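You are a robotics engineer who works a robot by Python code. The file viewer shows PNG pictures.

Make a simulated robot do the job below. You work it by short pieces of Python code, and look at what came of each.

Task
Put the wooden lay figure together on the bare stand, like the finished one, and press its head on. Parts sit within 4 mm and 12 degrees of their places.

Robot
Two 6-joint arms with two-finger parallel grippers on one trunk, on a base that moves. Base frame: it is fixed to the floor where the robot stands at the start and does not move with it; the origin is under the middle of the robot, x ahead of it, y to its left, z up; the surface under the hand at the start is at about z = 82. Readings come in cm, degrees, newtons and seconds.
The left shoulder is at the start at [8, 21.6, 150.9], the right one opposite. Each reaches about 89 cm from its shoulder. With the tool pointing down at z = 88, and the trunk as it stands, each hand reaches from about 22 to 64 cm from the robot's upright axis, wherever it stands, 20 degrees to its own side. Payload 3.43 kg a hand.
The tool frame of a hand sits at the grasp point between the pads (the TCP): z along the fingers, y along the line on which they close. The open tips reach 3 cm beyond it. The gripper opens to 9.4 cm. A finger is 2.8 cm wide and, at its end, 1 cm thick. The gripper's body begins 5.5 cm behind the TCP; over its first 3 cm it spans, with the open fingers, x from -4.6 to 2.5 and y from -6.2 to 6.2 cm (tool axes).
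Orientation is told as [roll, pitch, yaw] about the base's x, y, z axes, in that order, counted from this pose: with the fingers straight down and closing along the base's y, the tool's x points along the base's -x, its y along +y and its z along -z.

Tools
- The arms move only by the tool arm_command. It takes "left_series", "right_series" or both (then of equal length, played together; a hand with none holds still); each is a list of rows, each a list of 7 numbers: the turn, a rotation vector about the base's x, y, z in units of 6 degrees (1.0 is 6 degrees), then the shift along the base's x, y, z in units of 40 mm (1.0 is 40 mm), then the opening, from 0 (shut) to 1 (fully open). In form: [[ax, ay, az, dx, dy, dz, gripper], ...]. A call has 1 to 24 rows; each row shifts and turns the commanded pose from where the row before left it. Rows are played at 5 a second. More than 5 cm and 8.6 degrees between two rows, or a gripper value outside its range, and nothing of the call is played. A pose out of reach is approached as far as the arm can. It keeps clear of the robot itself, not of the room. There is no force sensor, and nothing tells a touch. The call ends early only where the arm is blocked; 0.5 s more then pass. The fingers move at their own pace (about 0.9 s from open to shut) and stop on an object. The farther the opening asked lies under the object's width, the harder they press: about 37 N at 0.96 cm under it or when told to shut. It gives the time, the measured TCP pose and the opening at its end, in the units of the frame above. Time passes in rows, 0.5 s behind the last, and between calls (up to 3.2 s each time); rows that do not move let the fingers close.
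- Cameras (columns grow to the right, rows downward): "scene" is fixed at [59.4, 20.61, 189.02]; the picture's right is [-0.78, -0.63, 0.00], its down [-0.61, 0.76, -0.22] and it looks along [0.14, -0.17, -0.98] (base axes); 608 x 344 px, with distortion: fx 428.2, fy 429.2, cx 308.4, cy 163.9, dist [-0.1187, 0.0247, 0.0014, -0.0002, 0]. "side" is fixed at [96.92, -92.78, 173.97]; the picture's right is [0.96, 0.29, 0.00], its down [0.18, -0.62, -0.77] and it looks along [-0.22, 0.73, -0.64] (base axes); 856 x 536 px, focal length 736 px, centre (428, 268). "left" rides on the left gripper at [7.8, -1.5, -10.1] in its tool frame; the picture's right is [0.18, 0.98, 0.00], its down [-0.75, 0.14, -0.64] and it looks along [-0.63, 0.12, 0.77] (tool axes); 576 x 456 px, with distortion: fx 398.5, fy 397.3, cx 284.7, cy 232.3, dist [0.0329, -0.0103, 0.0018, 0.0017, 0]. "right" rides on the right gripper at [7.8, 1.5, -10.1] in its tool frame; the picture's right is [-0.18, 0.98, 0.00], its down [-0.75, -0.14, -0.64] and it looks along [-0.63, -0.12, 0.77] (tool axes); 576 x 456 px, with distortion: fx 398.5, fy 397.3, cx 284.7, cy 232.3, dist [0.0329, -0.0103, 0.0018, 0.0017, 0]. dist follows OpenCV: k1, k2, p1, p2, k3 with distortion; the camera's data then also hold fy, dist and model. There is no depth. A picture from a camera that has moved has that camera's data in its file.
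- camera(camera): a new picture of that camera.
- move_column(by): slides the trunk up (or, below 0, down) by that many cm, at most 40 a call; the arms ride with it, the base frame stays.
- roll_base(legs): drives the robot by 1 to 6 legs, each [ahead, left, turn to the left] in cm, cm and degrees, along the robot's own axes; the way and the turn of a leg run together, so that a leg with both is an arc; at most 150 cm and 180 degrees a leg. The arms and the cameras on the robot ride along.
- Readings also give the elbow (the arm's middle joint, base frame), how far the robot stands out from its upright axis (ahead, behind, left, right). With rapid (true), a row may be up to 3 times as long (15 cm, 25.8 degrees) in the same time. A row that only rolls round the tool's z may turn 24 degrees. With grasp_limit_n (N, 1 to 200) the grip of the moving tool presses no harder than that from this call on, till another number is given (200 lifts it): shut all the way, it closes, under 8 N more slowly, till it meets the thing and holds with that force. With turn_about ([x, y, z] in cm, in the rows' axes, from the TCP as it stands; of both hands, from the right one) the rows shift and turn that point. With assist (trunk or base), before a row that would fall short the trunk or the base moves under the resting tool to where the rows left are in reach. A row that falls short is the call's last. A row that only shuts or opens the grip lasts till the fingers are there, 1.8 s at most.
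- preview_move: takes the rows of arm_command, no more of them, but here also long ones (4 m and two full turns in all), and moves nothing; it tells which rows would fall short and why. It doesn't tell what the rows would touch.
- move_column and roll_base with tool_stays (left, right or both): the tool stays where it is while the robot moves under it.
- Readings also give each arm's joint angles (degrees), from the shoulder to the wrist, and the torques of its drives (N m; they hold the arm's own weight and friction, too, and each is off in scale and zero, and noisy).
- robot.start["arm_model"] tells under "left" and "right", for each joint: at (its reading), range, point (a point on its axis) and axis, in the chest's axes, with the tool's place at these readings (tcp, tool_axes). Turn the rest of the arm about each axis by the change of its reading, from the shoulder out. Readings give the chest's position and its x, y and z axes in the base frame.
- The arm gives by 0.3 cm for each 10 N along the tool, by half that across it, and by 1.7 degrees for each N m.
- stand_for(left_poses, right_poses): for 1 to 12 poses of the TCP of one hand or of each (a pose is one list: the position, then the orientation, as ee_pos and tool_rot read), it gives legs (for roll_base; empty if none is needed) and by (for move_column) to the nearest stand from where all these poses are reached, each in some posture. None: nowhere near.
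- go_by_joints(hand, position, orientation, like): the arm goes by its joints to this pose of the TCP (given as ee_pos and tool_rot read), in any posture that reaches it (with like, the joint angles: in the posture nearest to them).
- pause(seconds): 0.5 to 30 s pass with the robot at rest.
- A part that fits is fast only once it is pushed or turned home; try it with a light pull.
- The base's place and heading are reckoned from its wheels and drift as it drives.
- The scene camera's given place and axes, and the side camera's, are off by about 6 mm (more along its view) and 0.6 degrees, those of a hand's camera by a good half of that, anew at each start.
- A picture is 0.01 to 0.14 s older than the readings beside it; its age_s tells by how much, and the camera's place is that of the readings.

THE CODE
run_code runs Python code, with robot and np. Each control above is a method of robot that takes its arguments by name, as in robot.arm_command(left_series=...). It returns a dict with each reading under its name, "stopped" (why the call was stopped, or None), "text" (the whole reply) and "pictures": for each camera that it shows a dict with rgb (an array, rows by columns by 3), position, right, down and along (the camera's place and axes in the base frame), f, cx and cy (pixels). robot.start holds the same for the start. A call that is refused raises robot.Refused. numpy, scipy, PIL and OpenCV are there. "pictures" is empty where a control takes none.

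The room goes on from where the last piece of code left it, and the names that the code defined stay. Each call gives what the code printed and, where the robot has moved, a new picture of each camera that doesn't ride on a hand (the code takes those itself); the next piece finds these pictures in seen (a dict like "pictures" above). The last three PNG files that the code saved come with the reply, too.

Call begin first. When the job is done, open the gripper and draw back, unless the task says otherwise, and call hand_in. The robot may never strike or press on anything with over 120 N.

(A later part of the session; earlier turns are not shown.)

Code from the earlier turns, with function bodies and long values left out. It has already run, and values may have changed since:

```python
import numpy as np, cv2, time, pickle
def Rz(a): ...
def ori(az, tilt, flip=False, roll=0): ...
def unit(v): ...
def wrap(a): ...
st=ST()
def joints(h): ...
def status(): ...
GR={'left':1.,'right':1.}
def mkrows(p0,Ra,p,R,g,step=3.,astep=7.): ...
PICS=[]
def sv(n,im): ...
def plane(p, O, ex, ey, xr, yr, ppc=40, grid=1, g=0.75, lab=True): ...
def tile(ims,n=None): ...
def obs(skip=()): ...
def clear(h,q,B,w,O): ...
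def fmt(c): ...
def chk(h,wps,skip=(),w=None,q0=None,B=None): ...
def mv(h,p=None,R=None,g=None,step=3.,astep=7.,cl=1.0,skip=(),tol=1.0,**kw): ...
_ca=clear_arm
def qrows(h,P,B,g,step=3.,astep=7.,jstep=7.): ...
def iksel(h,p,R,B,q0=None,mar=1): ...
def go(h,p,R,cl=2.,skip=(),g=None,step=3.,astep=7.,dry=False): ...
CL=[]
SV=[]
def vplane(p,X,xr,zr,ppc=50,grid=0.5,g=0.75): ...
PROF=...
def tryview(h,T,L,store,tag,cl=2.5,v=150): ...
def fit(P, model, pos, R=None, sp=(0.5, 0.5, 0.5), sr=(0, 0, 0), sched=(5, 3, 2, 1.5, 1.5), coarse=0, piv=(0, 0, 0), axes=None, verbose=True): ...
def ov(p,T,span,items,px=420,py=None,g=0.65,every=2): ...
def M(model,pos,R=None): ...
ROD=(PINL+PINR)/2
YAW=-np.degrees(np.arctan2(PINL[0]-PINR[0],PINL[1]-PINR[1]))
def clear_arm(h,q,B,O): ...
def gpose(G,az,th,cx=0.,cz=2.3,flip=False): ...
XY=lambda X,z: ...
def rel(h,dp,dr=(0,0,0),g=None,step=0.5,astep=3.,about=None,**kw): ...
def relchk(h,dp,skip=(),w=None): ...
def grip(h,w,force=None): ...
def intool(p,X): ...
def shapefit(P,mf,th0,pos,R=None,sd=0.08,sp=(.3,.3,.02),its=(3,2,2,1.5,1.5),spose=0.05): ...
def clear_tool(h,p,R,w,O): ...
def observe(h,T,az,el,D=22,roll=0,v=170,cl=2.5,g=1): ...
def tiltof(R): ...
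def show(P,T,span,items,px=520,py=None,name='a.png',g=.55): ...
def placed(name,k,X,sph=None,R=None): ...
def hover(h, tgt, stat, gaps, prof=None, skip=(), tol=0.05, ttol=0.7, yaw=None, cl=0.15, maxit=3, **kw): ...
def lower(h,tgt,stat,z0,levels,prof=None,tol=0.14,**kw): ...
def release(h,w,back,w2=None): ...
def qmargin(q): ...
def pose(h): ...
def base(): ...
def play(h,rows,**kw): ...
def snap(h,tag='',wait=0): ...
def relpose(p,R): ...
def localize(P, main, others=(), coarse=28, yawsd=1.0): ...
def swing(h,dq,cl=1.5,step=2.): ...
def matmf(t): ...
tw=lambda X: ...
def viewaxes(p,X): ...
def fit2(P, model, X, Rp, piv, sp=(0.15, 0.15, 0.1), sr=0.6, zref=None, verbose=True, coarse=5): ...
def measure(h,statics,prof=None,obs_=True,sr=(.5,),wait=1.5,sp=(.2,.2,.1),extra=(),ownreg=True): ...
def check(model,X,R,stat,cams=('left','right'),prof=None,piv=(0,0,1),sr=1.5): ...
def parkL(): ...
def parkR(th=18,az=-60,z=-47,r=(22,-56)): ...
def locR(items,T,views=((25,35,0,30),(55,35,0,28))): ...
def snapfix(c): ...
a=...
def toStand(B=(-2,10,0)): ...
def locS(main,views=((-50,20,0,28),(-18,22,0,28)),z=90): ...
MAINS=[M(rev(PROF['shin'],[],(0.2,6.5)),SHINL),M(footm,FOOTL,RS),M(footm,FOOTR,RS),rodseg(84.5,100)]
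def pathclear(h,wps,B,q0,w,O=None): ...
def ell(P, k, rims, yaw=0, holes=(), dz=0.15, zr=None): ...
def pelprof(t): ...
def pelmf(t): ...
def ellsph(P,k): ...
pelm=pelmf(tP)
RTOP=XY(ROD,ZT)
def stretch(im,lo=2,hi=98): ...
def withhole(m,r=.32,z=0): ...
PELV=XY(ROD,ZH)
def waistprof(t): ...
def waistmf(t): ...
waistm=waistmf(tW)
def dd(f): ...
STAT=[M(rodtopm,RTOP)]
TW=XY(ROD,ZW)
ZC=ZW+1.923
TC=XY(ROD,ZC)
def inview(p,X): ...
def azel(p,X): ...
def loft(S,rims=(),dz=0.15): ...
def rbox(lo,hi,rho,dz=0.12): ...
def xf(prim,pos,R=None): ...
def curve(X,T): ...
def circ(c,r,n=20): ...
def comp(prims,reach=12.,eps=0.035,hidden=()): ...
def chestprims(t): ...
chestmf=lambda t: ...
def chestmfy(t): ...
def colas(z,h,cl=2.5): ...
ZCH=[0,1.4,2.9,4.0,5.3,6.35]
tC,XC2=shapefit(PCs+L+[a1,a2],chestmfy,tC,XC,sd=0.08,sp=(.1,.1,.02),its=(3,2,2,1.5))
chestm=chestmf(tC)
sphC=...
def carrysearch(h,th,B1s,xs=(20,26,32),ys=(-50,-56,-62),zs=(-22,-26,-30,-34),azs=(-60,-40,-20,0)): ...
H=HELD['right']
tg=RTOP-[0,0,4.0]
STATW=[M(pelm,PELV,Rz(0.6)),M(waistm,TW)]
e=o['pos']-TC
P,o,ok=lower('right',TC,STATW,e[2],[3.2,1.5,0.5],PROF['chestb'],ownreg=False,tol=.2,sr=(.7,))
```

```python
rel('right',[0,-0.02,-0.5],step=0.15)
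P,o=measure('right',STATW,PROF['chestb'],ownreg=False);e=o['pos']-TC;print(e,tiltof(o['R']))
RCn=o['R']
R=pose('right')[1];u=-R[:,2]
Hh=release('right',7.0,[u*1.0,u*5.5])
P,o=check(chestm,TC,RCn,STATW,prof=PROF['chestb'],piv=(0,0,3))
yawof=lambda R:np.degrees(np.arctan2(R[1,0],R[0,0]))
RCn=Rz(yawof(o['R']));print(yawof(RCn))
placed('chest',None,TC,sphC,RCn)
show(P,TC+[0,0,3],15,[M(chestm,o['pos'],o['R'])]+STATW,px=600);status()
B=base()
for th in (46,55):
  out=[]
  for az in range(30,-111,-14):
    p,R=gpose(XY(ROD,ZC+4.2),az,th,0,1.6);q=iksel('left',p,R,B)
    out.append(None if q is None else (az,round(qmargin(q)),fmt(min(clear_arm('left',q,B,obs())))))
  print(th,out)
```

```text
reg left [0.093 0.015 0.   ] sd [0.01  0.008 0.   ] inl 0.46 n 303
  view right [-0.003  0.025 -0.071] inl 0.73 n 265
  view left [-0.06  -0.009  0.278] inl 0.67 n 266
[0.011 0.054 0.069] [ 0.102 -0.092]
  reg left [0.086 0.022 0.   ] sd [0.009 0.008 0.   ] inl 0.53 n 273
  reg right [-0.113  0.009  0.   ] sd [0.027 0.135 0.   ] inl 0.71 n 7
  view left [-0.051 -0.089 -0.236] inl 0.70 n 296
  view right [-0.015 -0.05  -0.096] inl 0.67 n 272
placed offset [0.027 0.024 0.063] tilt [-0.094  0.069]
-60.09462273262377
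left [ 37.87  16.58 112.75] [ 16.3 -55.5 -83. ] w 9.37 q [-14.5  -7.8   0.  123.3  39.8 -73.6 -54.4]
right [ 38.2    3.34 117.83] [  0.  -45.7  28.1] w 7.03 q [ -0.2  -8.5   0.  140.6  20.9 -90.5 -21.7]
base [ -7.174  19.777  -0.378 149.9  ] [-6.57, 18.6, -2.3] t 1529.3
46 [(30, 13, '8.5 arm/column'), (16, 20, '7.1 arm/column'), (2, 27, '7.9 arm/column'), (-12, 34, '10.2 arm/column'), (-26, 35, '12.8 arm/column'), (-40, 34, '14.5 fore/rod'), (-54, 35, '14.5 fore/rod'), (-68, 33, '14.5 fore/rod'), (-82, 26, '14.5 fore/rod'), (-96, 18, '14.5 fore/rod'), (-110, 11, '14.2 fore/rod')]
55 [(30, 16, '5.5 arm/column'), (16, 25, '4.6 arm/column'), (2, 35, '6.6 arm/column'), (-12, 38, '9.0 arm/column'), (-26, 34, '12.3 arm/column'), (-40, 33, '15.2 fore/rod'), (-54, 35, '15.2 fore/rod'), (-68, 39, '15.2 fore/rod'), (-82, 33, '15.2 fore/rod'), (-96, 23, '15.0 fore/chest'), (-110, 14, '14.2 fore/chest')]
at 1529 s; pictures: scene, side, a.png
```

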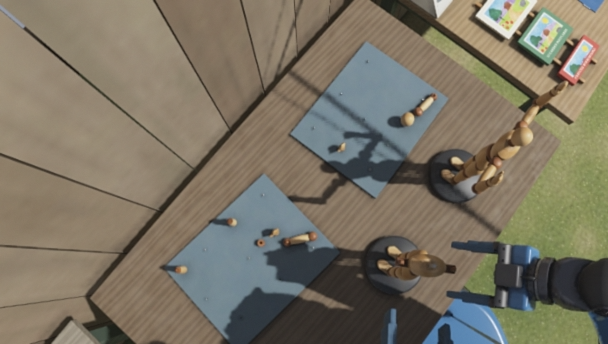

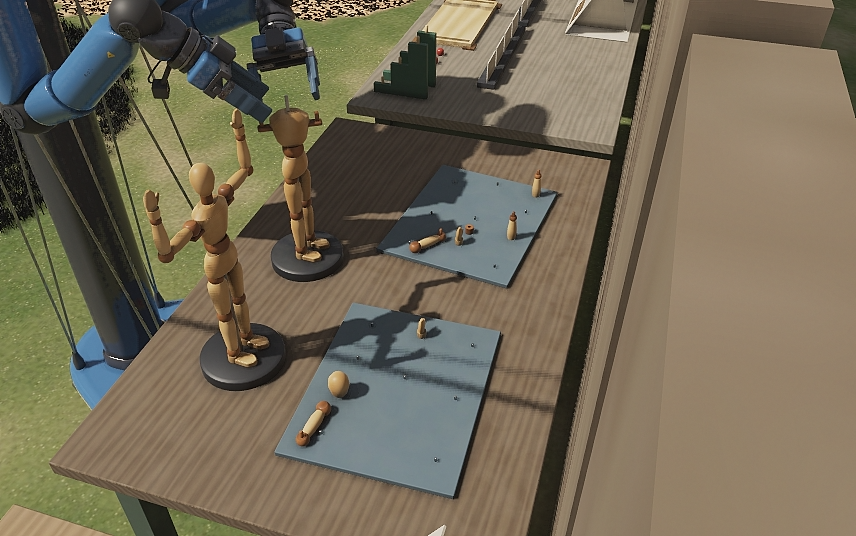

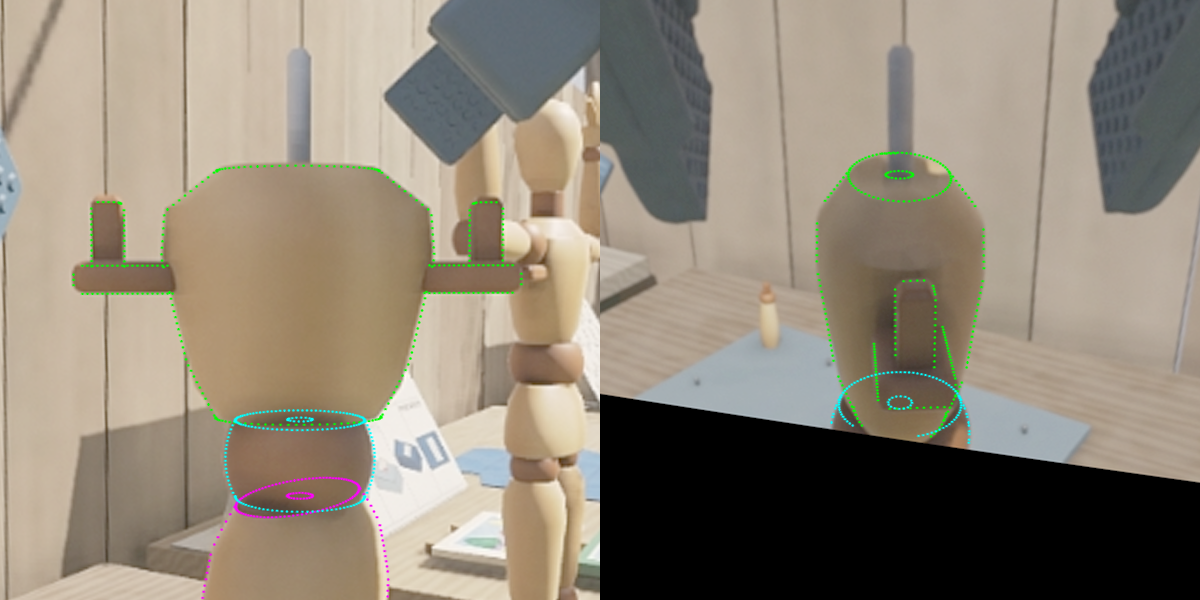

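```python
FRONT=[P[0]];END=[P[1]]
R=pose('right')[1];rel('right',-R[:,2]*3,step=1.5);grip('right',9.4)
print(parkR())
G=XY(ROD,ZC+4.25)
p,R=gpose(G,30,46,0,1.6)
grip('left',7.6)
print(go('left',p-R[:,2]*4,R,cl=1.3))
for b_ in (1.0,0):
    a=snap('left','chest',1.5);o=fit(a,comp([loft([(0,.275,.275),(3,.275,.275)])]) if False else chestm,TC,RCn,sp=(.2,.2,.05),sr=(0,0,1),coarse=5)
    Lc=intool(a,o['pos']+[0,0,4.25]);d=a['R']@(Lc-np.array([0,0,1.6]));print(Lc,d)
    rel('left',d-R[:,2]*b_,step=.7)
a=snap('left','chest',1.5);o=fit(a,chestm,TC,RCn,sp=(.2,.2,.05),sr=(0,0,1));print(intool(a,o['pos']+[0,0,4.25]))
sv('a.png',ov(a,TC+[0,0,3],14,[M(chestm,o['pos'],o['R'])],600,600));status();print(dd(rel))
```

```text
(array([-0.053, -0.174,  0.   ]), array([ 0.188, -0.33 ,  0.278]))
["left hand out of reach, approached as far as the arm can: row 16 (row 16: the arm would meet the robot's body; short by 0.5 cm and 2.0 degrees)"]
Traceback (most recent call last):
  File "code167", line 7, in <module>
    print(go('left',p-R[:,2]*4,R,cl=1.3))
          ~~^^^^^^^^^^^^^^^^^^^^^^^^^^^^
RuntimeError: stopped or short
at 1544 s; pictures: scene, side
```

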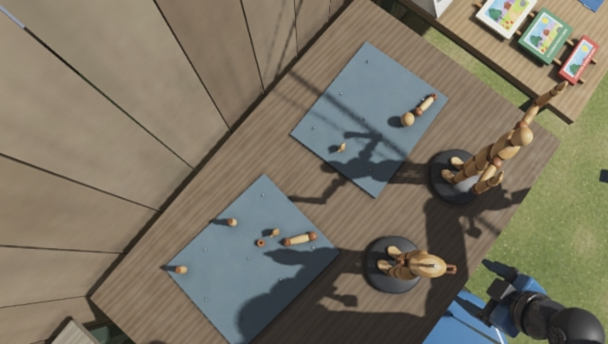

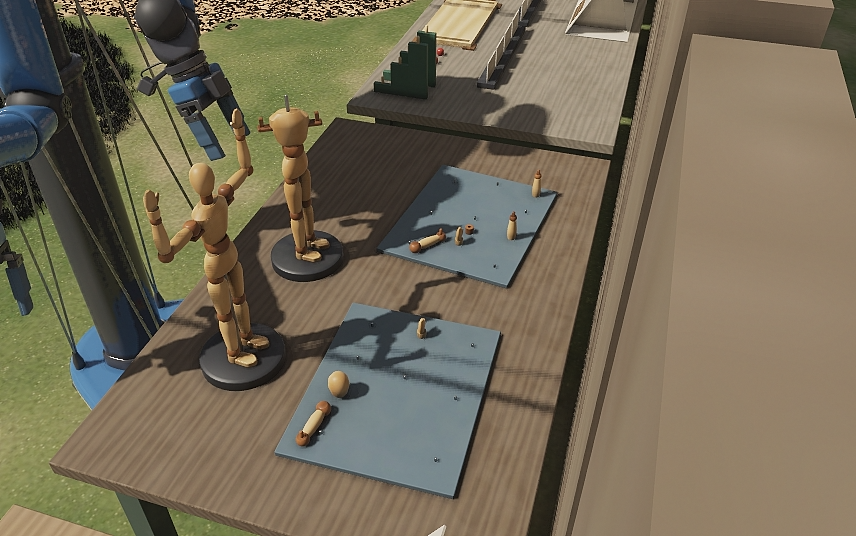

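```python
status();B=base();print([fmt(c) for c in sorted(clear_arm('left',joints('left'),B,obs()))[:3]])
print(dd(play));print(dd(qrows));print(dd(go));print(dd(_ca));print(dd(clear_arm))
```

```text
left [ 32.17   2.68 110.49] [ -2.6 -22.4  -1.8] w 7.61 q [ -57.    15.7    0.   105.5  -18.  -105.5   49.4]
right [ 13.84 -37.73 102.87] [  0.2 -17.9 -61.8] w 9.4 q [ 69.9  -5.3   0.  118.1   3.3 -95.1  -9.3]
base [ -7.182  19.726  -0.378 149.99 ] [-6.57, 18.6, -2.3] t 1544.4
['4.6 arm/column', '17.4 fore/chest', '23.6 elbow/chest']
rows r FOR =>r; list map float list st TR T np array r None 3 () @ () list st TR T np array r 3 6 () @ () + r 6 [] + () () =>rows; =>r; turn_about kw IF list map float st TR T np array kw turn_about [] () @ () () kw turn_about =>None; range 0 len rows () 24 () FOR =>i; upd robot arm_command () h _series + ('rows', 'i') i 24 + kw () () =>r; r get stopped () IF out of reach r text [] IF r RET; r RET; =>r;
=>rows; FK ('h', 'P') 0 [] B () None 2 =>('p0', 'Ra'); zip ('P', 'P') 1 None () FOR =>('a', 'b'); 1 =>n; np linspace 0 1 n 1 + () t FOR =>t; FK ('h', 'a') ('b', 'a') - t * + B () None 2 =>T; =>t; max astep step <c> zip ('T', 'T') 1 None () () () =>m; max m np abs ('b', 'a') - () max () n / jstep / () =>m; m 1 bool(<=) IF int np ceil ('n', 'm') * () () =>n; zip ('T', 'T') 1 None () FOR =>x; =>y; rows append list map float list logR y 1 [] x 1 [] T @ () 6 / () list y 0 [] x 0 [] - 4 / () + g + () () () rows RET; =>t;
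base () =>B; joints h () =>q0; iksel ('h', 'p') ('R', 'B') () =>q1; q1 IF RuntimeError no ik () g IF g GR h =>None; obs2 ('h', 'skip') () =>O; max st r h _gripper_width + [] GR h [] 9.4 * () =>w; clear ('h', 'q0') ('B', 'w') O () =>c0; clear ('h', 'q1') ('B', 'w') O () =>c1; c1 0 [] cl 0.5 * bool(<) IF RuntimeError goal clearance  fmt c1 () + () planq ('h', 'q0') ('q1', 'B') ('w', 'O') min ('cl', 'c0') 0 [] 0.1 - c1 0 [] 0.1 - () () =>P; P IF RuntimeError no path () dry IF P RET; qrows h P B GR h [] ('step', 'astep') () =>rows; range 0 len rows () 24 () FOR =>i; play h rows i i 24 + () =>r; r get stopped () IF out of reach r text [] IF print r text [] split 
 () l FOR =>l; reach l IF block l IF l =>l; () RuntimeError stopped or short () pose h () =>p1; =>R1; p1 p - logR R1 R T @ () =>e; np linalg norm e 0 [] () 1.5 bool(>) IF np linalg norm e 1 [] () 5 bool(>) IF RuntimeError fell short %s %s e % () e RET; =>l;
O =>('P', 'N'); armcaps ('h', 'q') B () =>('p', 'R'); =>C; =>out; C items () FOR =>k; =>('a', 'b'); =>rr; dseg P None None None 3 [] ('a', 'b') () P None None 3 [] - rr - =>('d', 'd'); argmin () =>('i', 'out'); append ('d', 'i') [] ('k', 'N') i [] () ('a', 'b') a - np linspace 0 1 6 () None None None [] * + =>X; out append dbox X TAB 0 [] TAB 2 [] 70 TAB 1 [] TAB 3 [] TAB 4 [] () min () rr - k table () out RET;
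_ca ('h', 'q') ('B', 'O') () =>out; FK ('h', 'q') B () =>('p', 'R'); =>('S', 'E'); =>W; _rz B 2 [] () =>Rb; np vstack ('E', 'W') E - np linspace 0 1 8 () None None None [] * + p () =>('X', 'X'); B 0 [] B 1 [] 0 - Rb @ =>l; np hypot l None None 0 [] np clip l None None 0 [] -8 0 () - l None None 1 [] () 16.9 - =>('d', 'out'); append 3 d min () * arm column () out RET;
at 1544 s; pictures: none, as the robot has not moved
```

```python
B=base()
for th in (25,32,38):
  out=[]
  for az in range(30,-111,-14):
    p,R=gpose(XY(ROD,ZC+4.2),az,th,0,1.6);q=iksel('left',p,R,B)
    out.append(None if q is None else (az,round(qmargin(q)),round(min(clear_arm('left',q,B,obs()))[0],1)))
  print(th,out)
  p,R=gpose(XY(ROD,ZC+4.2),30,th,0,1.6)
  for d in (-R[:,2]*4,np.array([0,0,4.])):
    q=iksel('left',p+d,R,B);print('  pre',None if q is None else (q.round(),round(qmargin(q)),fmt(min(clear_arm('left',q,B,obs())))))
```

```text
25 [(30, 4, np.float64(12.1)), (16, 8, np.float64(12.8)), (2, 11, np.float64(13.1)), (-12, 13, np.float64(13.2)), (-26, 15, np.float64(13.3)), (-40, 15, np.float64(13.3)), (-54, 15, np.float64(13.3)), (-68, 13, np.float64(13.2)), (-82, 10, np.float64(13.0)), (-96, 7, np.float64(12.8)), (-110, 3, np.float64(12.3))]
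  pre None
  pre None
32 [(30, 7, np.float64(11.8)), (16, 12, np.float64(12.9)), (2, 16, np.float64(12.8)), (-12, 20, np.float64(13.7)), (-26, 22, np.float64(13.7)), (-40, 23, np.float64(13.7)), (-54, 22, np.float64(13.7)), (-68, 19, np.float64(13.7)), (-82, 15, np.float64(13.6)), (-96, 11, np.float64(13.4)), (-110, 6, np.float64(12.9))]
  pre (array([ -53.,   30.,    0.,   92.,  -35., -114.,   66.]), 1, '13.1 arm/column')
  pre (array([ -51.,   31.,    0.,   92.,  -35., -113.,   64.]), 2, '14.0 fore/fig')
38 [(30, 9, np.float64(11.7)), (16, 15, np.float64(10.1)), (2, 21, np.float64(10.3)), (-12, 26, np.float64(11.7)), (-26, 29, np.float64(13.9)), (-40, 30, np.float64(14.0)), (-54, 28, np.float64(14.0)), (-68, 25, np.float64(14.0)), (-82, 20, np.float64(14.0)), (-96, 14, np.float64(13.9)), (-110, 8, np.float64(13.5))]
  pre (array([ -56.,   29.,    0.,   92.,  -41., -111.,   67.]), 4, '9.7 arm/column')
  pre (array([ -53.,   29.,    0.,   92.,  -41., -110.,   65.]), 5, '13.1 arm/column')
at 1544 s; pictures: none, as the robot has not moved
```

```python
def torobot(rows): return [list(map(float,list(st.TR.T@np.array(r[:3]))+list(st.TR.T@np.array(r[3:6]))+[r[6]])) for r in rows]
def prev(h,wps,step=4.5,astep=8):
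    p0,R0=pose(h);rows=[]
    for p,R in wps: rows+=mkrows(p0,R0,p,R,GR[h],400,400) if step is None else mkrows(p0,R0,p,R,GR[h],step,astep);p0,R0=p,R
    r=robot.preview_move(**{h+'_series':torobot(rows)[:24]});print(len(rows),r['text'][:500])
p,R=gpose(G,30,38,0,1.6)
w1=(np.array([36,3.5,115.5]),ori(8,29));w2=(p+[0,0,5.5],R)
for wps in ([w1,w2],):
    res,_=chk('left',wps);print([None if x is None else fmt(x) for x in res])
prev('left',[w1,w2,(p,R)]+[gpose(G,az,38,0,1.6) for az in range(15,-106,-15)],None)
```

```text
['1.8 tip+/chest', '1.6 tip+/chest']
12 every row is in reach
at 1544 s; pictures: scene, side
```

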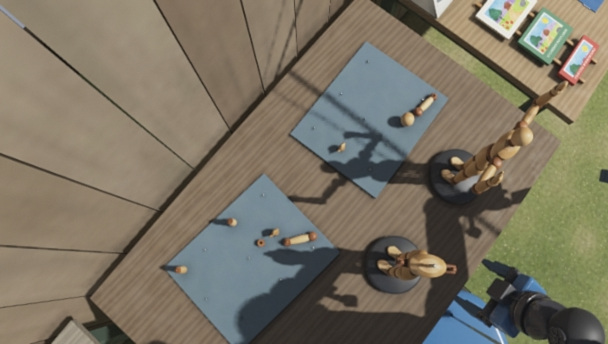

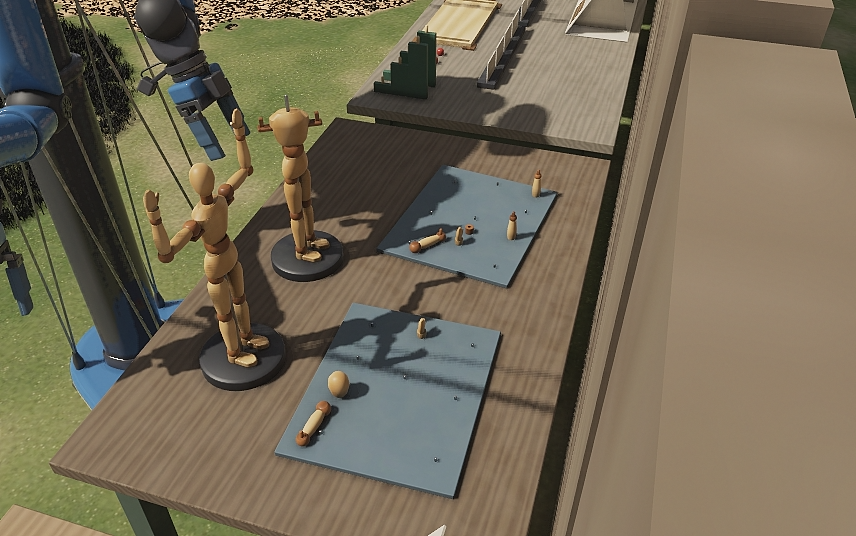

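```python
print(mv('left',*w1,cl=1.2,step=1.5));print(mv('left',*w2,cl=1.2,step=1.5))
print(mv('left',p+[0,0,2],R,cl=1.0,step=1.))
for b_ in (0.5,0):
    a=snap('left','chest',1.5);o=fit(a,chestm,TC,RCn,sp=(.2,.2,.05),sr=(0,0,1),coarse=5)
    Lc=intool(a,o['pos']+[0,0,4.25]);d=a['R']@(Lc-np.array([0,0,1.6]));print(Lc,d)
    rel('left',d+[0,0,b_],step=.5)
a=snap('left','chest',1.5);o=fit(a,chestm,TC,RCn,sp=(.2,.2,.05),sr=(0,0,1));print(intool(a,o['pos']+[0,0,4.25]))
sv('a.png',ov(a,TC+[0,0,3],14,[M(chestm,o['pos'],o['R'])],600,600));status();print(dd(rel))
```

```text
(array([-0.001,  0.058, -0.06 ]), array([-0.173, -0.024, -0.121]))
(array([ 0.059, -0.016, -0.099]), array([ 0.137,  0.079, -0.001]))
(array([-0.069, -0.109,  0.141]), array([ 0.137,  0.079, -0.101]))
  fit [ 42.819   8.113 108.06 ] dx [0.012 0.139 0.082 0.433] sd [0.026 0.019 0.013 0.114] inl 0.65 n 234
[1.172 0.152 3.287] [ 0.022  0.195 -2.051]
  fit [ 42.786   8.012 108.084] dx [-0.021  0.039  0.106  0.02 ] sd [0.014 0.011 0.008 0.107] inl 0.70 n 267
[ 0.282 -0.087  1.92 ] [ 0.021 -0.087 -0.426]
  fit [ 42.765   8.011 108.108] dx [-0.043  0.038  0.13   0.911] sd [0.013 0.011 0.007 0.105] inl 0.66 n 273
[-0.005 -0.043  1.502]
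left [ 42.42   5.45 113.53] [  0.2 -38.   28.2] w 7.61 q [ -52.7   27.     0.    88.5  -39.5 -105.8   68.5]
right [ 13.84 -37.73 102.87] [  0.2 -17.9 -61.8] w 9.4 q [ 69.9  -5.3   0.  118.1   3.3 -95.1  -9.3]
base [ -7.182  19.726  -0.378 149.99 ] [-6.57, 18.6, -2.3] t 1554.8
np array dp float () =>dp; np array dr float () =>dr; g IF g GR h =>None; max 1 int np ceil max np linalg norm dp () step / np linalg norm dr () astep / () () () () =>n; about IF list map float np array about () tpose h () 0 [] - () () kw turn_about =>None; play h list map float list ('dr', 'n') / 6 / () list ('dp', 'n') / 4 / () + GR h [] + () () n * kw () =>r; r get stopped () IF out of reach r text [] IF print r text [] split 
 () l FOR =>l; reach l IF block l IF l =>l; () RuntimeError stopped or short () r RET; =>l;
at 1555 s; pictures: scene, side, a.png
```

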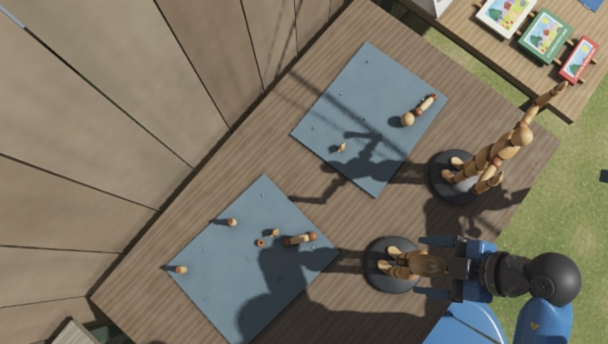

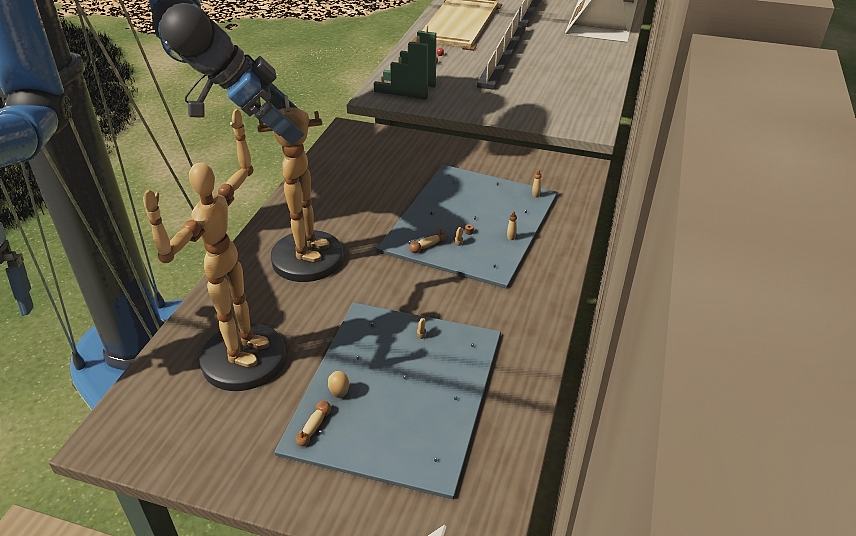

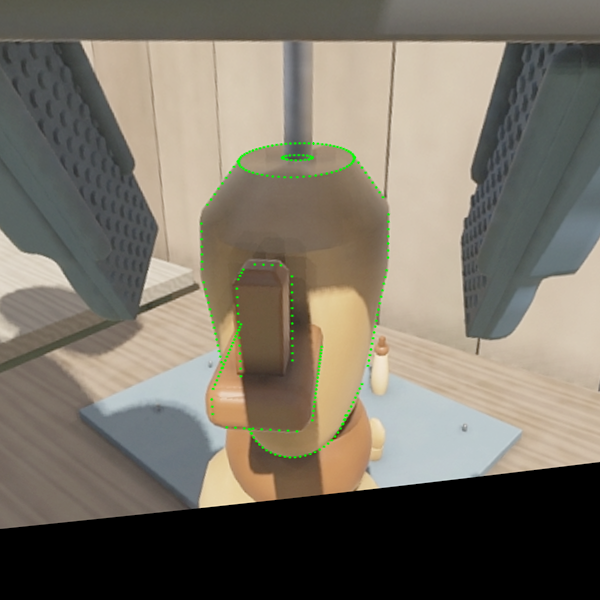

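```python
print(grip('left',4.3,10))
piv=XY(ROD,ZC+4.3);az=30;yw=-60
for k in range(4):
    rel('left',[0,0,0],(0,0,-30),about=piv,astep=2.5);az-=30
    a=snap('left','chest',1.5)
    best=max([fit(a,chestm,TC+[0,0,.1],Rz(az-90+lag),sp=(.15,.15,.05),sr=(0,0,3),verbose=False) for lag in (0,6,12,18)],key=lambda o:o['inl'])
    Lc=intool(a,best['pos']+[0,0,4.25]);print(az,'chest yaw',yawof(best['R']),'inl %.2f'%best['inl'],Lc,best['pos']-TC,st.r['left_gripper_width'])
    if abs(Lc[1])>0.1: rel('left',a['R'][:,1]*Lc[1]*.7,step=.1)
    piv=best['pos']+[0,0,4.25]
sv('a.png',ov(a,TC+[0,0,3],14,[M(chestm,best['pos'],best['R'])],600,600));status()
```

```text
4.32
0 chest yaw -76.53684027214685 inl 0.65 [-0.031 -0.037  1.567] [-0.019  0.112  0.205] 4.34
-30 chest yaw -113.14185569892076 inl 0.61 [-0.114 -0.164  1.549] [-0.058  0.031  0.16 ] 4.29
-60 chest yaw -138.55361043234834 inl 0.65 [-0.059 -0.078  1.556] [-0.003  0.005  0.141] 4.3
-90 chest yaw -174.64223422781913 inl 0.50 [-0.148 -0.164  1.541] [-0.076 -0.009  0.138] 4.27
left [ 43.37   6.92 113.41] [ -0.4 -38.1 -91.3] w 4.28 q [-24.6  21.4   0.   97.4  34.5 -98.7 -53.2]
right [ 13.72 -37.79 102.81] [  0.2 -17.9 -61.8] w 9.4 q [ 69.8  -5.4   0.  118.1   3.3 -95.1  -9.2]
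base [ -7.131  19.668  -0.378 149.99 ] [-6.57, 18.6, -2.3] t 1577.0
at 1577 s; pictures: scene, side, a.png
```

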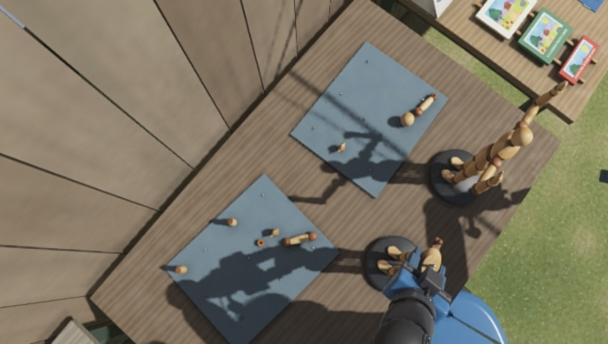

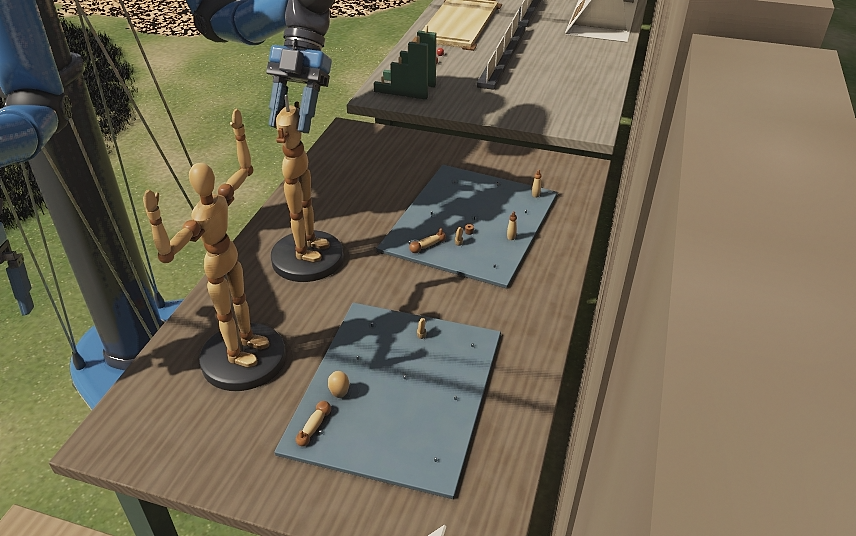

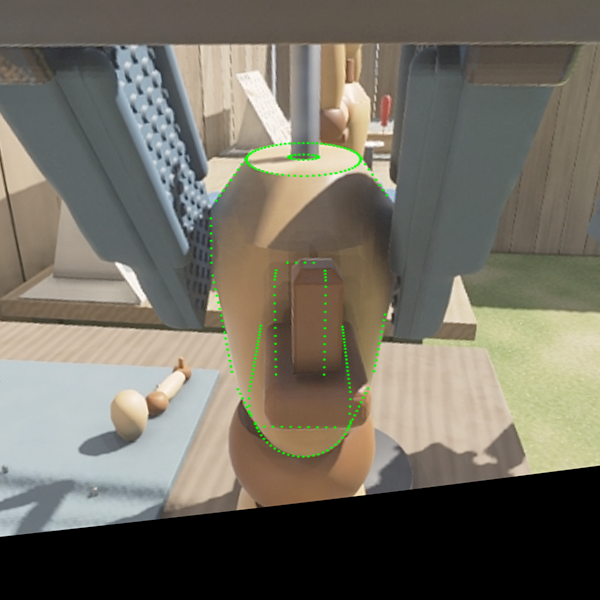

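```python
from scipy.spatial import ConvexHull
def hull(V,dz=0.1,minlen=0.12):
    V=np.array(V,float);Hh=ConvexHull(V);E=Hh.equations;ed=[]
    for i,(s,nb) in enumerate(zip(Hh.simplices,Hh.neighbors)):
        for k in range(3):
            j=nb[k]
            if j>i and E[i,:3]@E[j,:3]<.9999:
                a,b=V[s[(k+1)%3]],V[s[(k+2)%3]]
                if np.linalg.norm(a-b)>minlen: ed.append((i,j,a,b))
    Eu=np.unique(E.round(6),axis=0)
    def sil(C):
        f=E[:,:3]@C+E[:,3]>0;X=[];T=[]
        for i,j,a,b in ed:
            if f[i]!=f[j]:
                n=max(1,int(np.linalg.norm(b-a)/dz))
                for t in (np.arange(n)+.5)/n: X.append(a+(b-a)*t);T.append(unit(b-a))
        return np.array(X).reshape(-1,3),np.array(T).reshape(-1,3)
    return sil,(lambda X,e:((X@Eu[:,:3].T+Eu[:,3])<-e).all(-1))
def sqpeg(pw,z0,z1,ch=.2,ci=.12,cv=.04):
    V=[]
    for z,w in ((z0,pw),(z1-ch,pw),(z1,pw-ci)):
        V+=[(sx*a,sy*b,z) for sx in(1,-1) for sy in(1,-1) for a,b in((w,w-cv),(w-cv,w))]
    return hull(V)
def chestprims(t):
    zs=ZCH[:4]+[t[12],t[13]];S=[(z,t[i],t[6+i]) for i,z in enumerate(zs)]
    bw,bl,b0,b1,pw,py_,pt=t[14:21]
    Pm=[loft(S,[S[0],S[-1]]),circ([0,0,0],.32)]
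    for s in (1,-1):
        Pm+=[rbox([-bw,min(s*2.5,s*bl),b0],[bw,max(s*2.5,s*bl),b1],.18),xf(sqpeg(pw,b1-.3,pt),[0,s*py_,0])]
    return Pm
tC[16]=3.17;tC[17]=3.86;tC[18]=.33;tC[20]=5.52;tC[13]=6.2;tC[12]=5.2
def chestmfy(t,y0=-60.1):
    m=comp(chestprims(t));R=Rz(y0+t[21]*20)
    def mm(C):
        X,T=m(C@R);return X@R.T,T@R.T
    return mm
tC[21]=0
PCn=FRONT+END+[p for p in PICS[-9:-4] if p['cam']=='left'][-2:]
print([azel(p,TC+[0,0,3]) for p in PCn])
tC,X_=shapefit(PCn,chestmfy,tC,TC,sd=0.05,sp=(.05,.05,.03),its=(3,2,2,1.5))
chestm=chestmf(tC)
sv('a.png',tile([ov(p,TC+[0,0,3],12,[M(chestm,X_,Rz(-60.1+tC[21]*20))],700,520) for p in PCn],2))
```

```text
[(-62, 2, 24), (26, 25, 20), (36, 25, 14), (36, 23, 14)]
shape [1.253 1.689 1.865 2.036 1.978 1.2   2.015 2.738 3.096 3.375 3.286 1.984 5.191 6.207 0.772 5.456 3.142 3.9   0.337 4.718 5.478 0.03 ] pos [ 42.817   8.005 107.999] inl 0.78
at 1577 s; pictures: a.png
```

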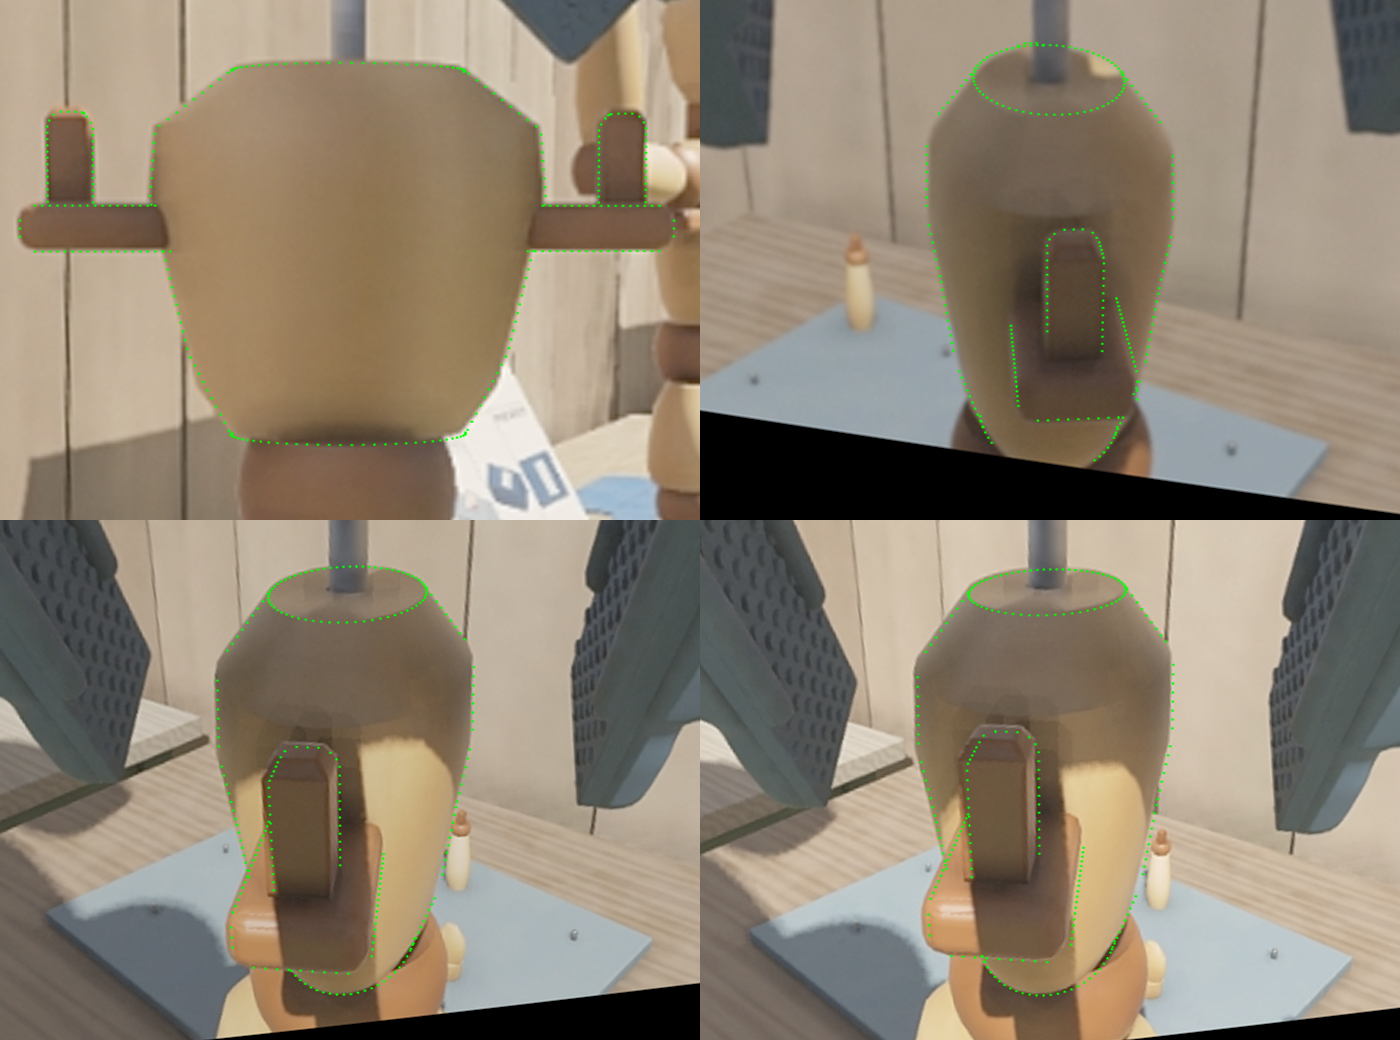

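```python
tC[20]=5.54;chestm=chestmf(tC)
def chestyaw(a,y0,rng=(-4,-2,0,2,4)):
    os_=[fit(a,chestm,TC+[0,0,.06],Rz(y0+d),sp=(.15,.15,.08),sr=(0,0,2),verbose=False) for d in rng]
    o=max(os_,key=lambda o:o['inl']);return o,wrap(yawof(o['R'])-180)
a=snap('left','chest',1.0);o,y=chestyaw(a,-171);print(y,o['inl'])
for k in range(5):
    e=y-YAW
    if e<0.5: break
    Lc=intool(a,o['pos']+[0,0,4.25])
    rel('left',[0,0,0],(0,0,-(e*.65 if e>2 else e*.9)),about=o['pos']+[0,0,4.25],astep=1.0)
    a=snap('left','chest',1.5);o,y=chestyaw(a,180+y-e*.65);print('yaw',y,'inl %.2f'%o['inl'],Lc)
sv('a.png',ov(a,TC+[0,0,3],10,[M(chestm,o['pos'],o['R'])],600,600));status()
```

```text
8.419257738075316 0.6706349206349206
yaw 6.517201617245121 inl 0.78 [-0.048 -0.107  1.622]
yaw 1.7949814910068653 inl 0.75 [ 0.004 -0.011  1.611]
yaw -0.28778186951481644 inl 0.80 [-0.037 -0.018  1.547]
left [ 43.57   6.74 113.43] [  -0.4  -38.1 -103.8] w 4.24 q [ -23.7   25.5    0.    90.8   38.6 -104.   -64.5]
right [ 13.72 -37.79 102.81] [  0.2 -17.9 -61.8] w 9.4 q [ 69.8  -5.4   0.  118.1   3.3 -95.1  -9.2]
base [ -7.141  19.668  -0.378 149.98 ] [-6.57, 18.6, -2.3] t 1586.4
at 1586 s; pictures: scene, side, a.png
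```

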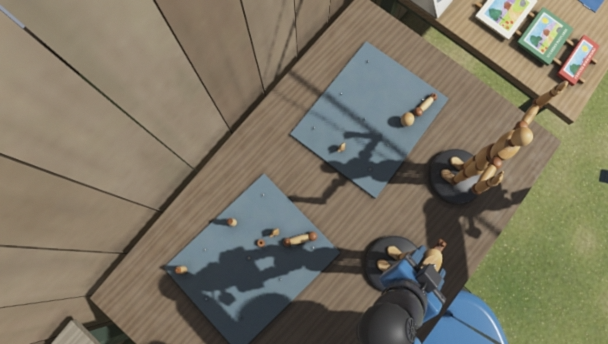

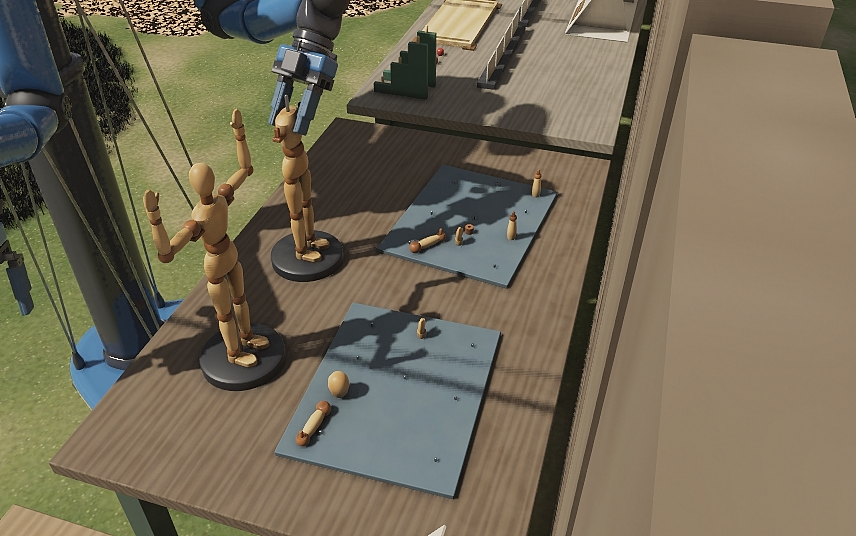

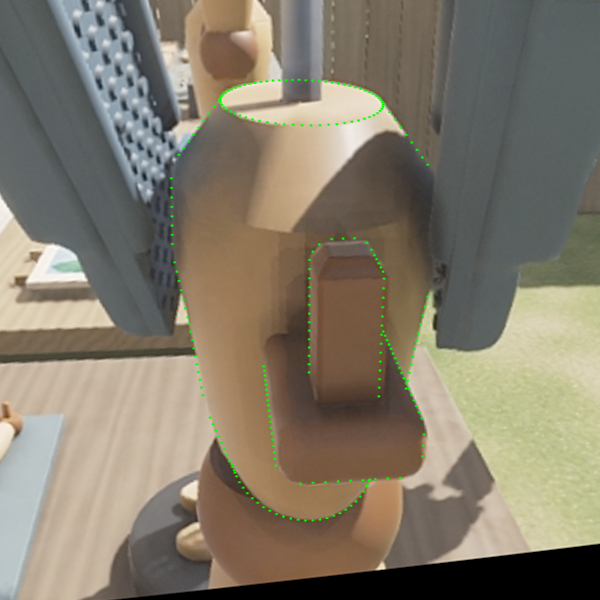

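```python
grip('left',7.6)
R=pose('left')[1];rel('left',-R[:,2]*2,step=.5);rel('left',-R[:,2]*4,step=1.);grip('left',9.4)
RCn=Rz(y);placed('chest',None,TC,sphC,RCn)
V=[];tryview('left',TC+[0,0,3],[(-90,30,0,24),(-50,15,0,25)],V,'chk',2)
L=locS(MAINS)
o=fit(V,chestm,TC,RCn,sp=(.2,.2,.1),sr=(0,0,1.5));print(yawof(o['R']))
sv('a.png',tile([ov(a,TC+[0,0,3],16,[M(chestm,o['pos'],o['R'])],500,500) for a in V]+[ov(a,XY(ROD,92),22,MAINS,500,500) for a in L[:1]],3));status()
```

```text
skip -90 30 no ik
  coarse [ 0.031 -0.003] inl 0.66 n 467
  coarse [0.094 0.024] inl 0.74 n 488
  tri z err -0.06765687585166802
  yaw -0.16594986184780866 inl 0.51 n 686
drift [ 0.003 -0.088  0.   ] yaw -0.1612269595427325 inl 0.59 sd [0.01  0.007 0.038]
  fit [ 42.754   7.993 108.086] dx [-0.054  0.02   0.108  0.21 ] sd [0.034 0.039 0.014 0.21 ] inl 0.80 n 307
-0.07790135703750657
left [30.74 10.1  97.67] [  8.9 -39.  -33.7] w 9.34 q [-56.1  -8.8   0.  105.2 -26.  -65.6  31.9]
right [ 13.72 -37.79 102.8 ] [  0.2 -17.9 -61.8] w 9.4 q [ 69.8  -5.4   0.  118.1   3.3 -95.1  -9.2]
base [ -7.225  19.744  -0.217 149.96 ] [-6.57, 18.6, -2.3] t 1608.2
at 1608 s; pictures: scene, side, a.png
```

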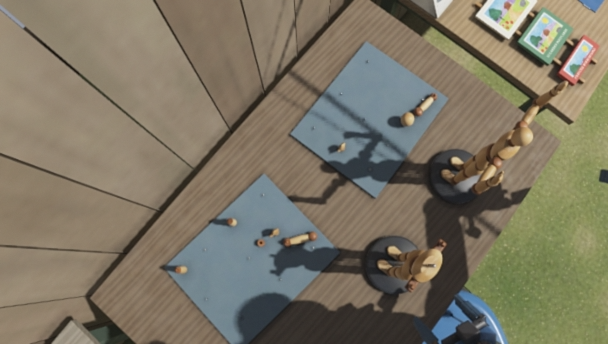

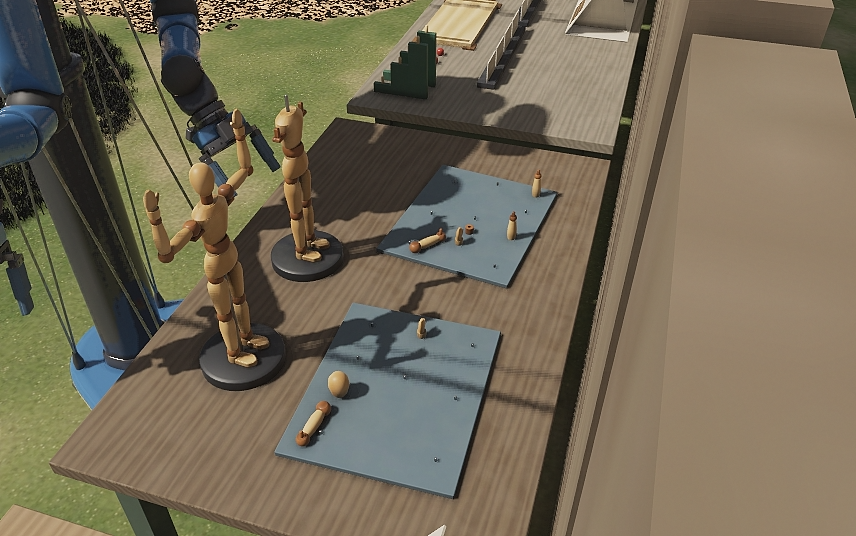

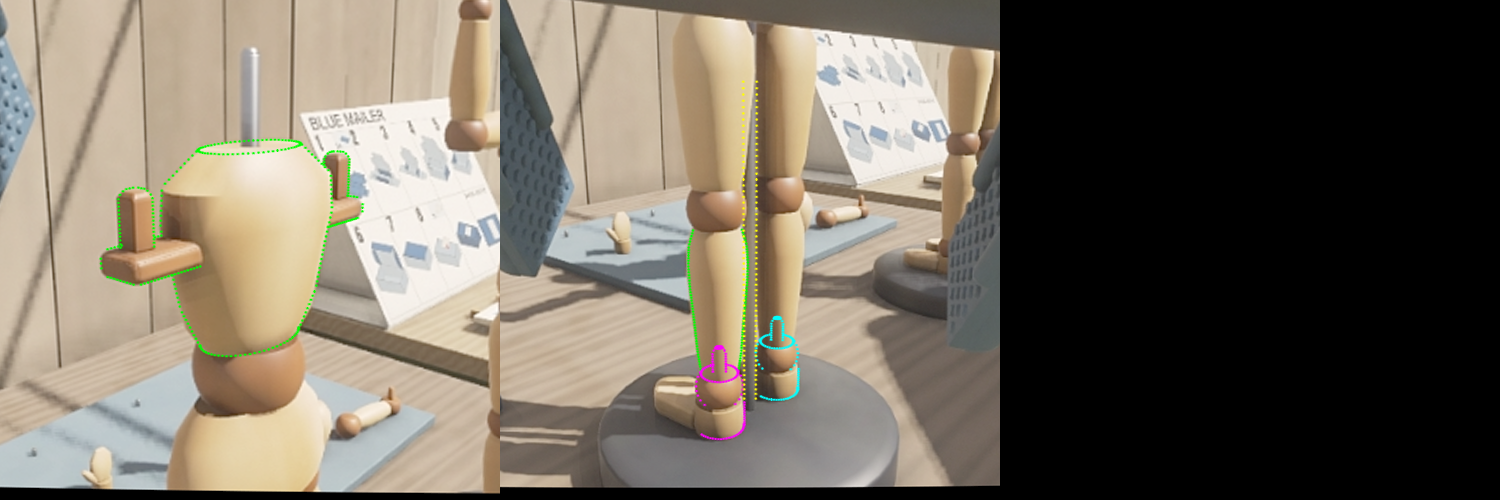

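```python
TC[2]=108.04;RCn=Rz(-0.2);placed('chest',None,TC,sphC,RCn)
XN=np.array([71.51,24.25,83.0])
PN=[p for p in CL+SV if inview(p,XN+[0,0,.7])];print([azel(p,XN+[0,0,.7]) for p in PN])
b=base()
for az in (-90,-70,-50,-30,-10):
  out=[]
  p,R=gpose(XN+[0,0,.75],az,45,1.025,2.625)
  for z in (118,124,130,136):
    BB=np.array([b[0],b[1],b[2],z]);q=iksel('left',p,R,BB)
    out.append(None if q is None else (z,round(qmargin(q)),fmt(min(clear_arm('left',q,BB,obs(('neck',)))))))
  print(az,out,fmt(min([c for c in clear_tool('left',p,R,2.8,obs(('neck',))) if c[2]!='table'])))
for az in (-90,-70,-50,-30):
  out=[]
  for z in (119.2,117.2,114.3):
    p,R=gpose(XY(ROD,z+.75),az,45,1.025,2.625);q=iksel('left',p,R,b)
    out.append(None if q is None else (round(qmargin(q)),fmt(clear('left',q,b,1.7,obs(('rod',))))))
  print(az,out)
sv('a.png',tile([ov(p,np.array([68,21,84.]),16,[],400,300) for p in PN[:12]],4))
```

```text
[(-9, 40, 27), (-7, 29, 30), (-37, 36, 28), (-60, 39, 26), (-60, 51, 25), (-40, 55, 26), (-13, 59, 26), (-15, 62, 25), (-9, 47, 29), (-14, 59, 26), (19, 52, 25), (-8, 36, 29), (-8, 36, 29), (4, 54, 22), (43, 87, 31), (-21, 50, 33), (-37, 59, 23), (-8, 21, 27), (-38, 18, 31), (-61, 20, 29)]
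-90 [None, None, None, None] 0.5 tip-/handL
-70 [(118, 8, '12.7 elbow/table'), None, None, None] -0.1 tip-/handL
-50 [(118, 35, '7.6 elbow/table'), (124, 26, '11.4 elbow/table'), (130, 9, '14.4 fore/table'), None] -0.6 tip-/handL
-30 [(118, 47, '5.0 upper/table'), (124, 39, '9.1 elbow/table'), (130, 28, '13.3 elbow/table'), (136, 6, '13.8 fore/pinsL')] -0.3 tip-/handL
-10 [(118, 49, '4.3 upper/table'), (124, 42, '8.7 elbow/table'), (130, 31, '12.7 elbow/table'), (136, 13, '13.9 fore/chest')] -0.2 tip-/handL
-90 [(10, '5.1 tip+/chest'), (12, '3.2 tip-/chest'), (16, '0.3 tip-/chest')]
-70 [(17, '5.1 tip-/chest'), (20, '3.2 tip-/chest'), (25, '0.3 tip-/chest')]
-50 [(22, '5.1 tip+/chest'), (25, '3.2 tip+/chest'), (30, '0.3 tip+/chest')]
-30 [(22, '5.1 tip+/chest'), (26, '3.2 tip-/chest'), (30, '0.3 tip-/chest')]
at 1608 s; pictures: a.png
```

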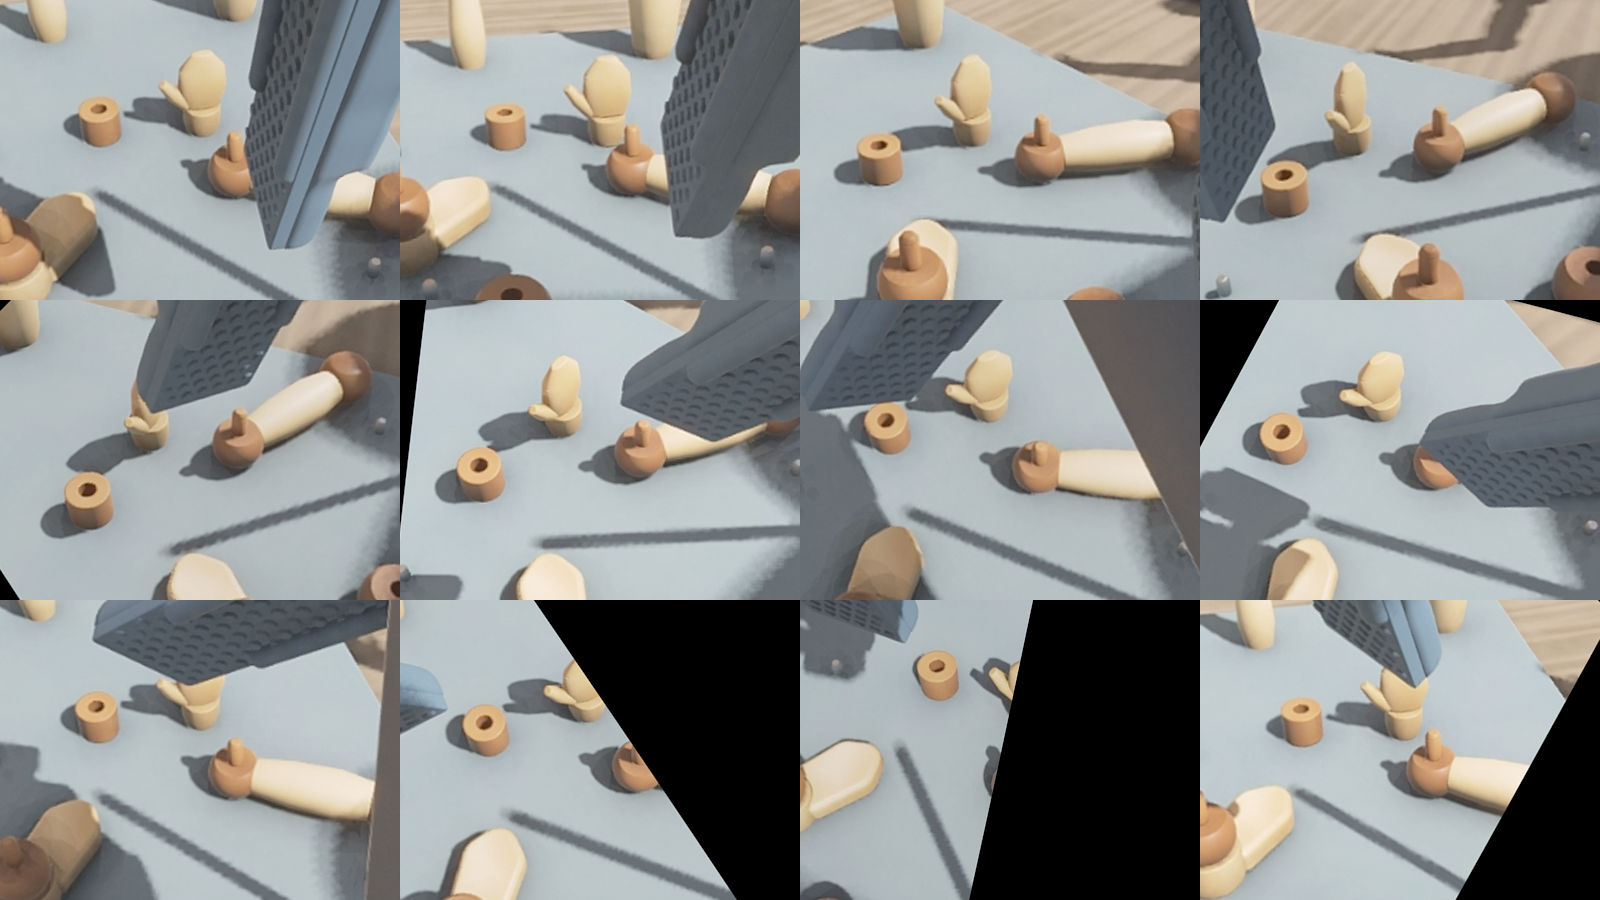

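```python
XHL=np.array([70.3,20.25,83.0])
sv('a.png',tile([vplane(PN[i],XHL,(-2.5,2.5),(82.5,88),90) for i in (17,1,18,19)],4))
XE=np.array([66.47,20.23,83.]);XS=np.array([62.4,15.3,83.]);dA=unit(XE-XS)
sv('b.png',tile([plane(PN[i],XY(XS,0),dA*-1,(0,0,1),(-8,2),(82.5,87),75,.5) for i in (18,19,2,3)],2))
XFB=np.array([79.85,24.9,83.]);XFA=np.array([82.0,41.14,83.])
PF=[p for p in CL+SV if inview(p,XFB+[0,0,6.5]) and inview(p,XFB)];print([azel(p,XFB+[0,0,3]) for p in PF])
PFA=[p for p in CL+SV if inview(p,XFA+[0,0,6.5]) and inview(p,XFA)];print([azel(p,XFA+[0,0,3]) for p in PFA])
sv('c.png',tile([vplane(p,XFB,(-1.5,1.5),(82.5,90.5),80) for p in PF[:6]],6))
```

```text
[(-5, 34, 33), (-5, 25, 35), (-5, 25, 35), (5, 32, 20), (-47, 13, 33)]
[(21, 27, 23)]
at 1608 s; pictures: a.png, b.png, c.png
```

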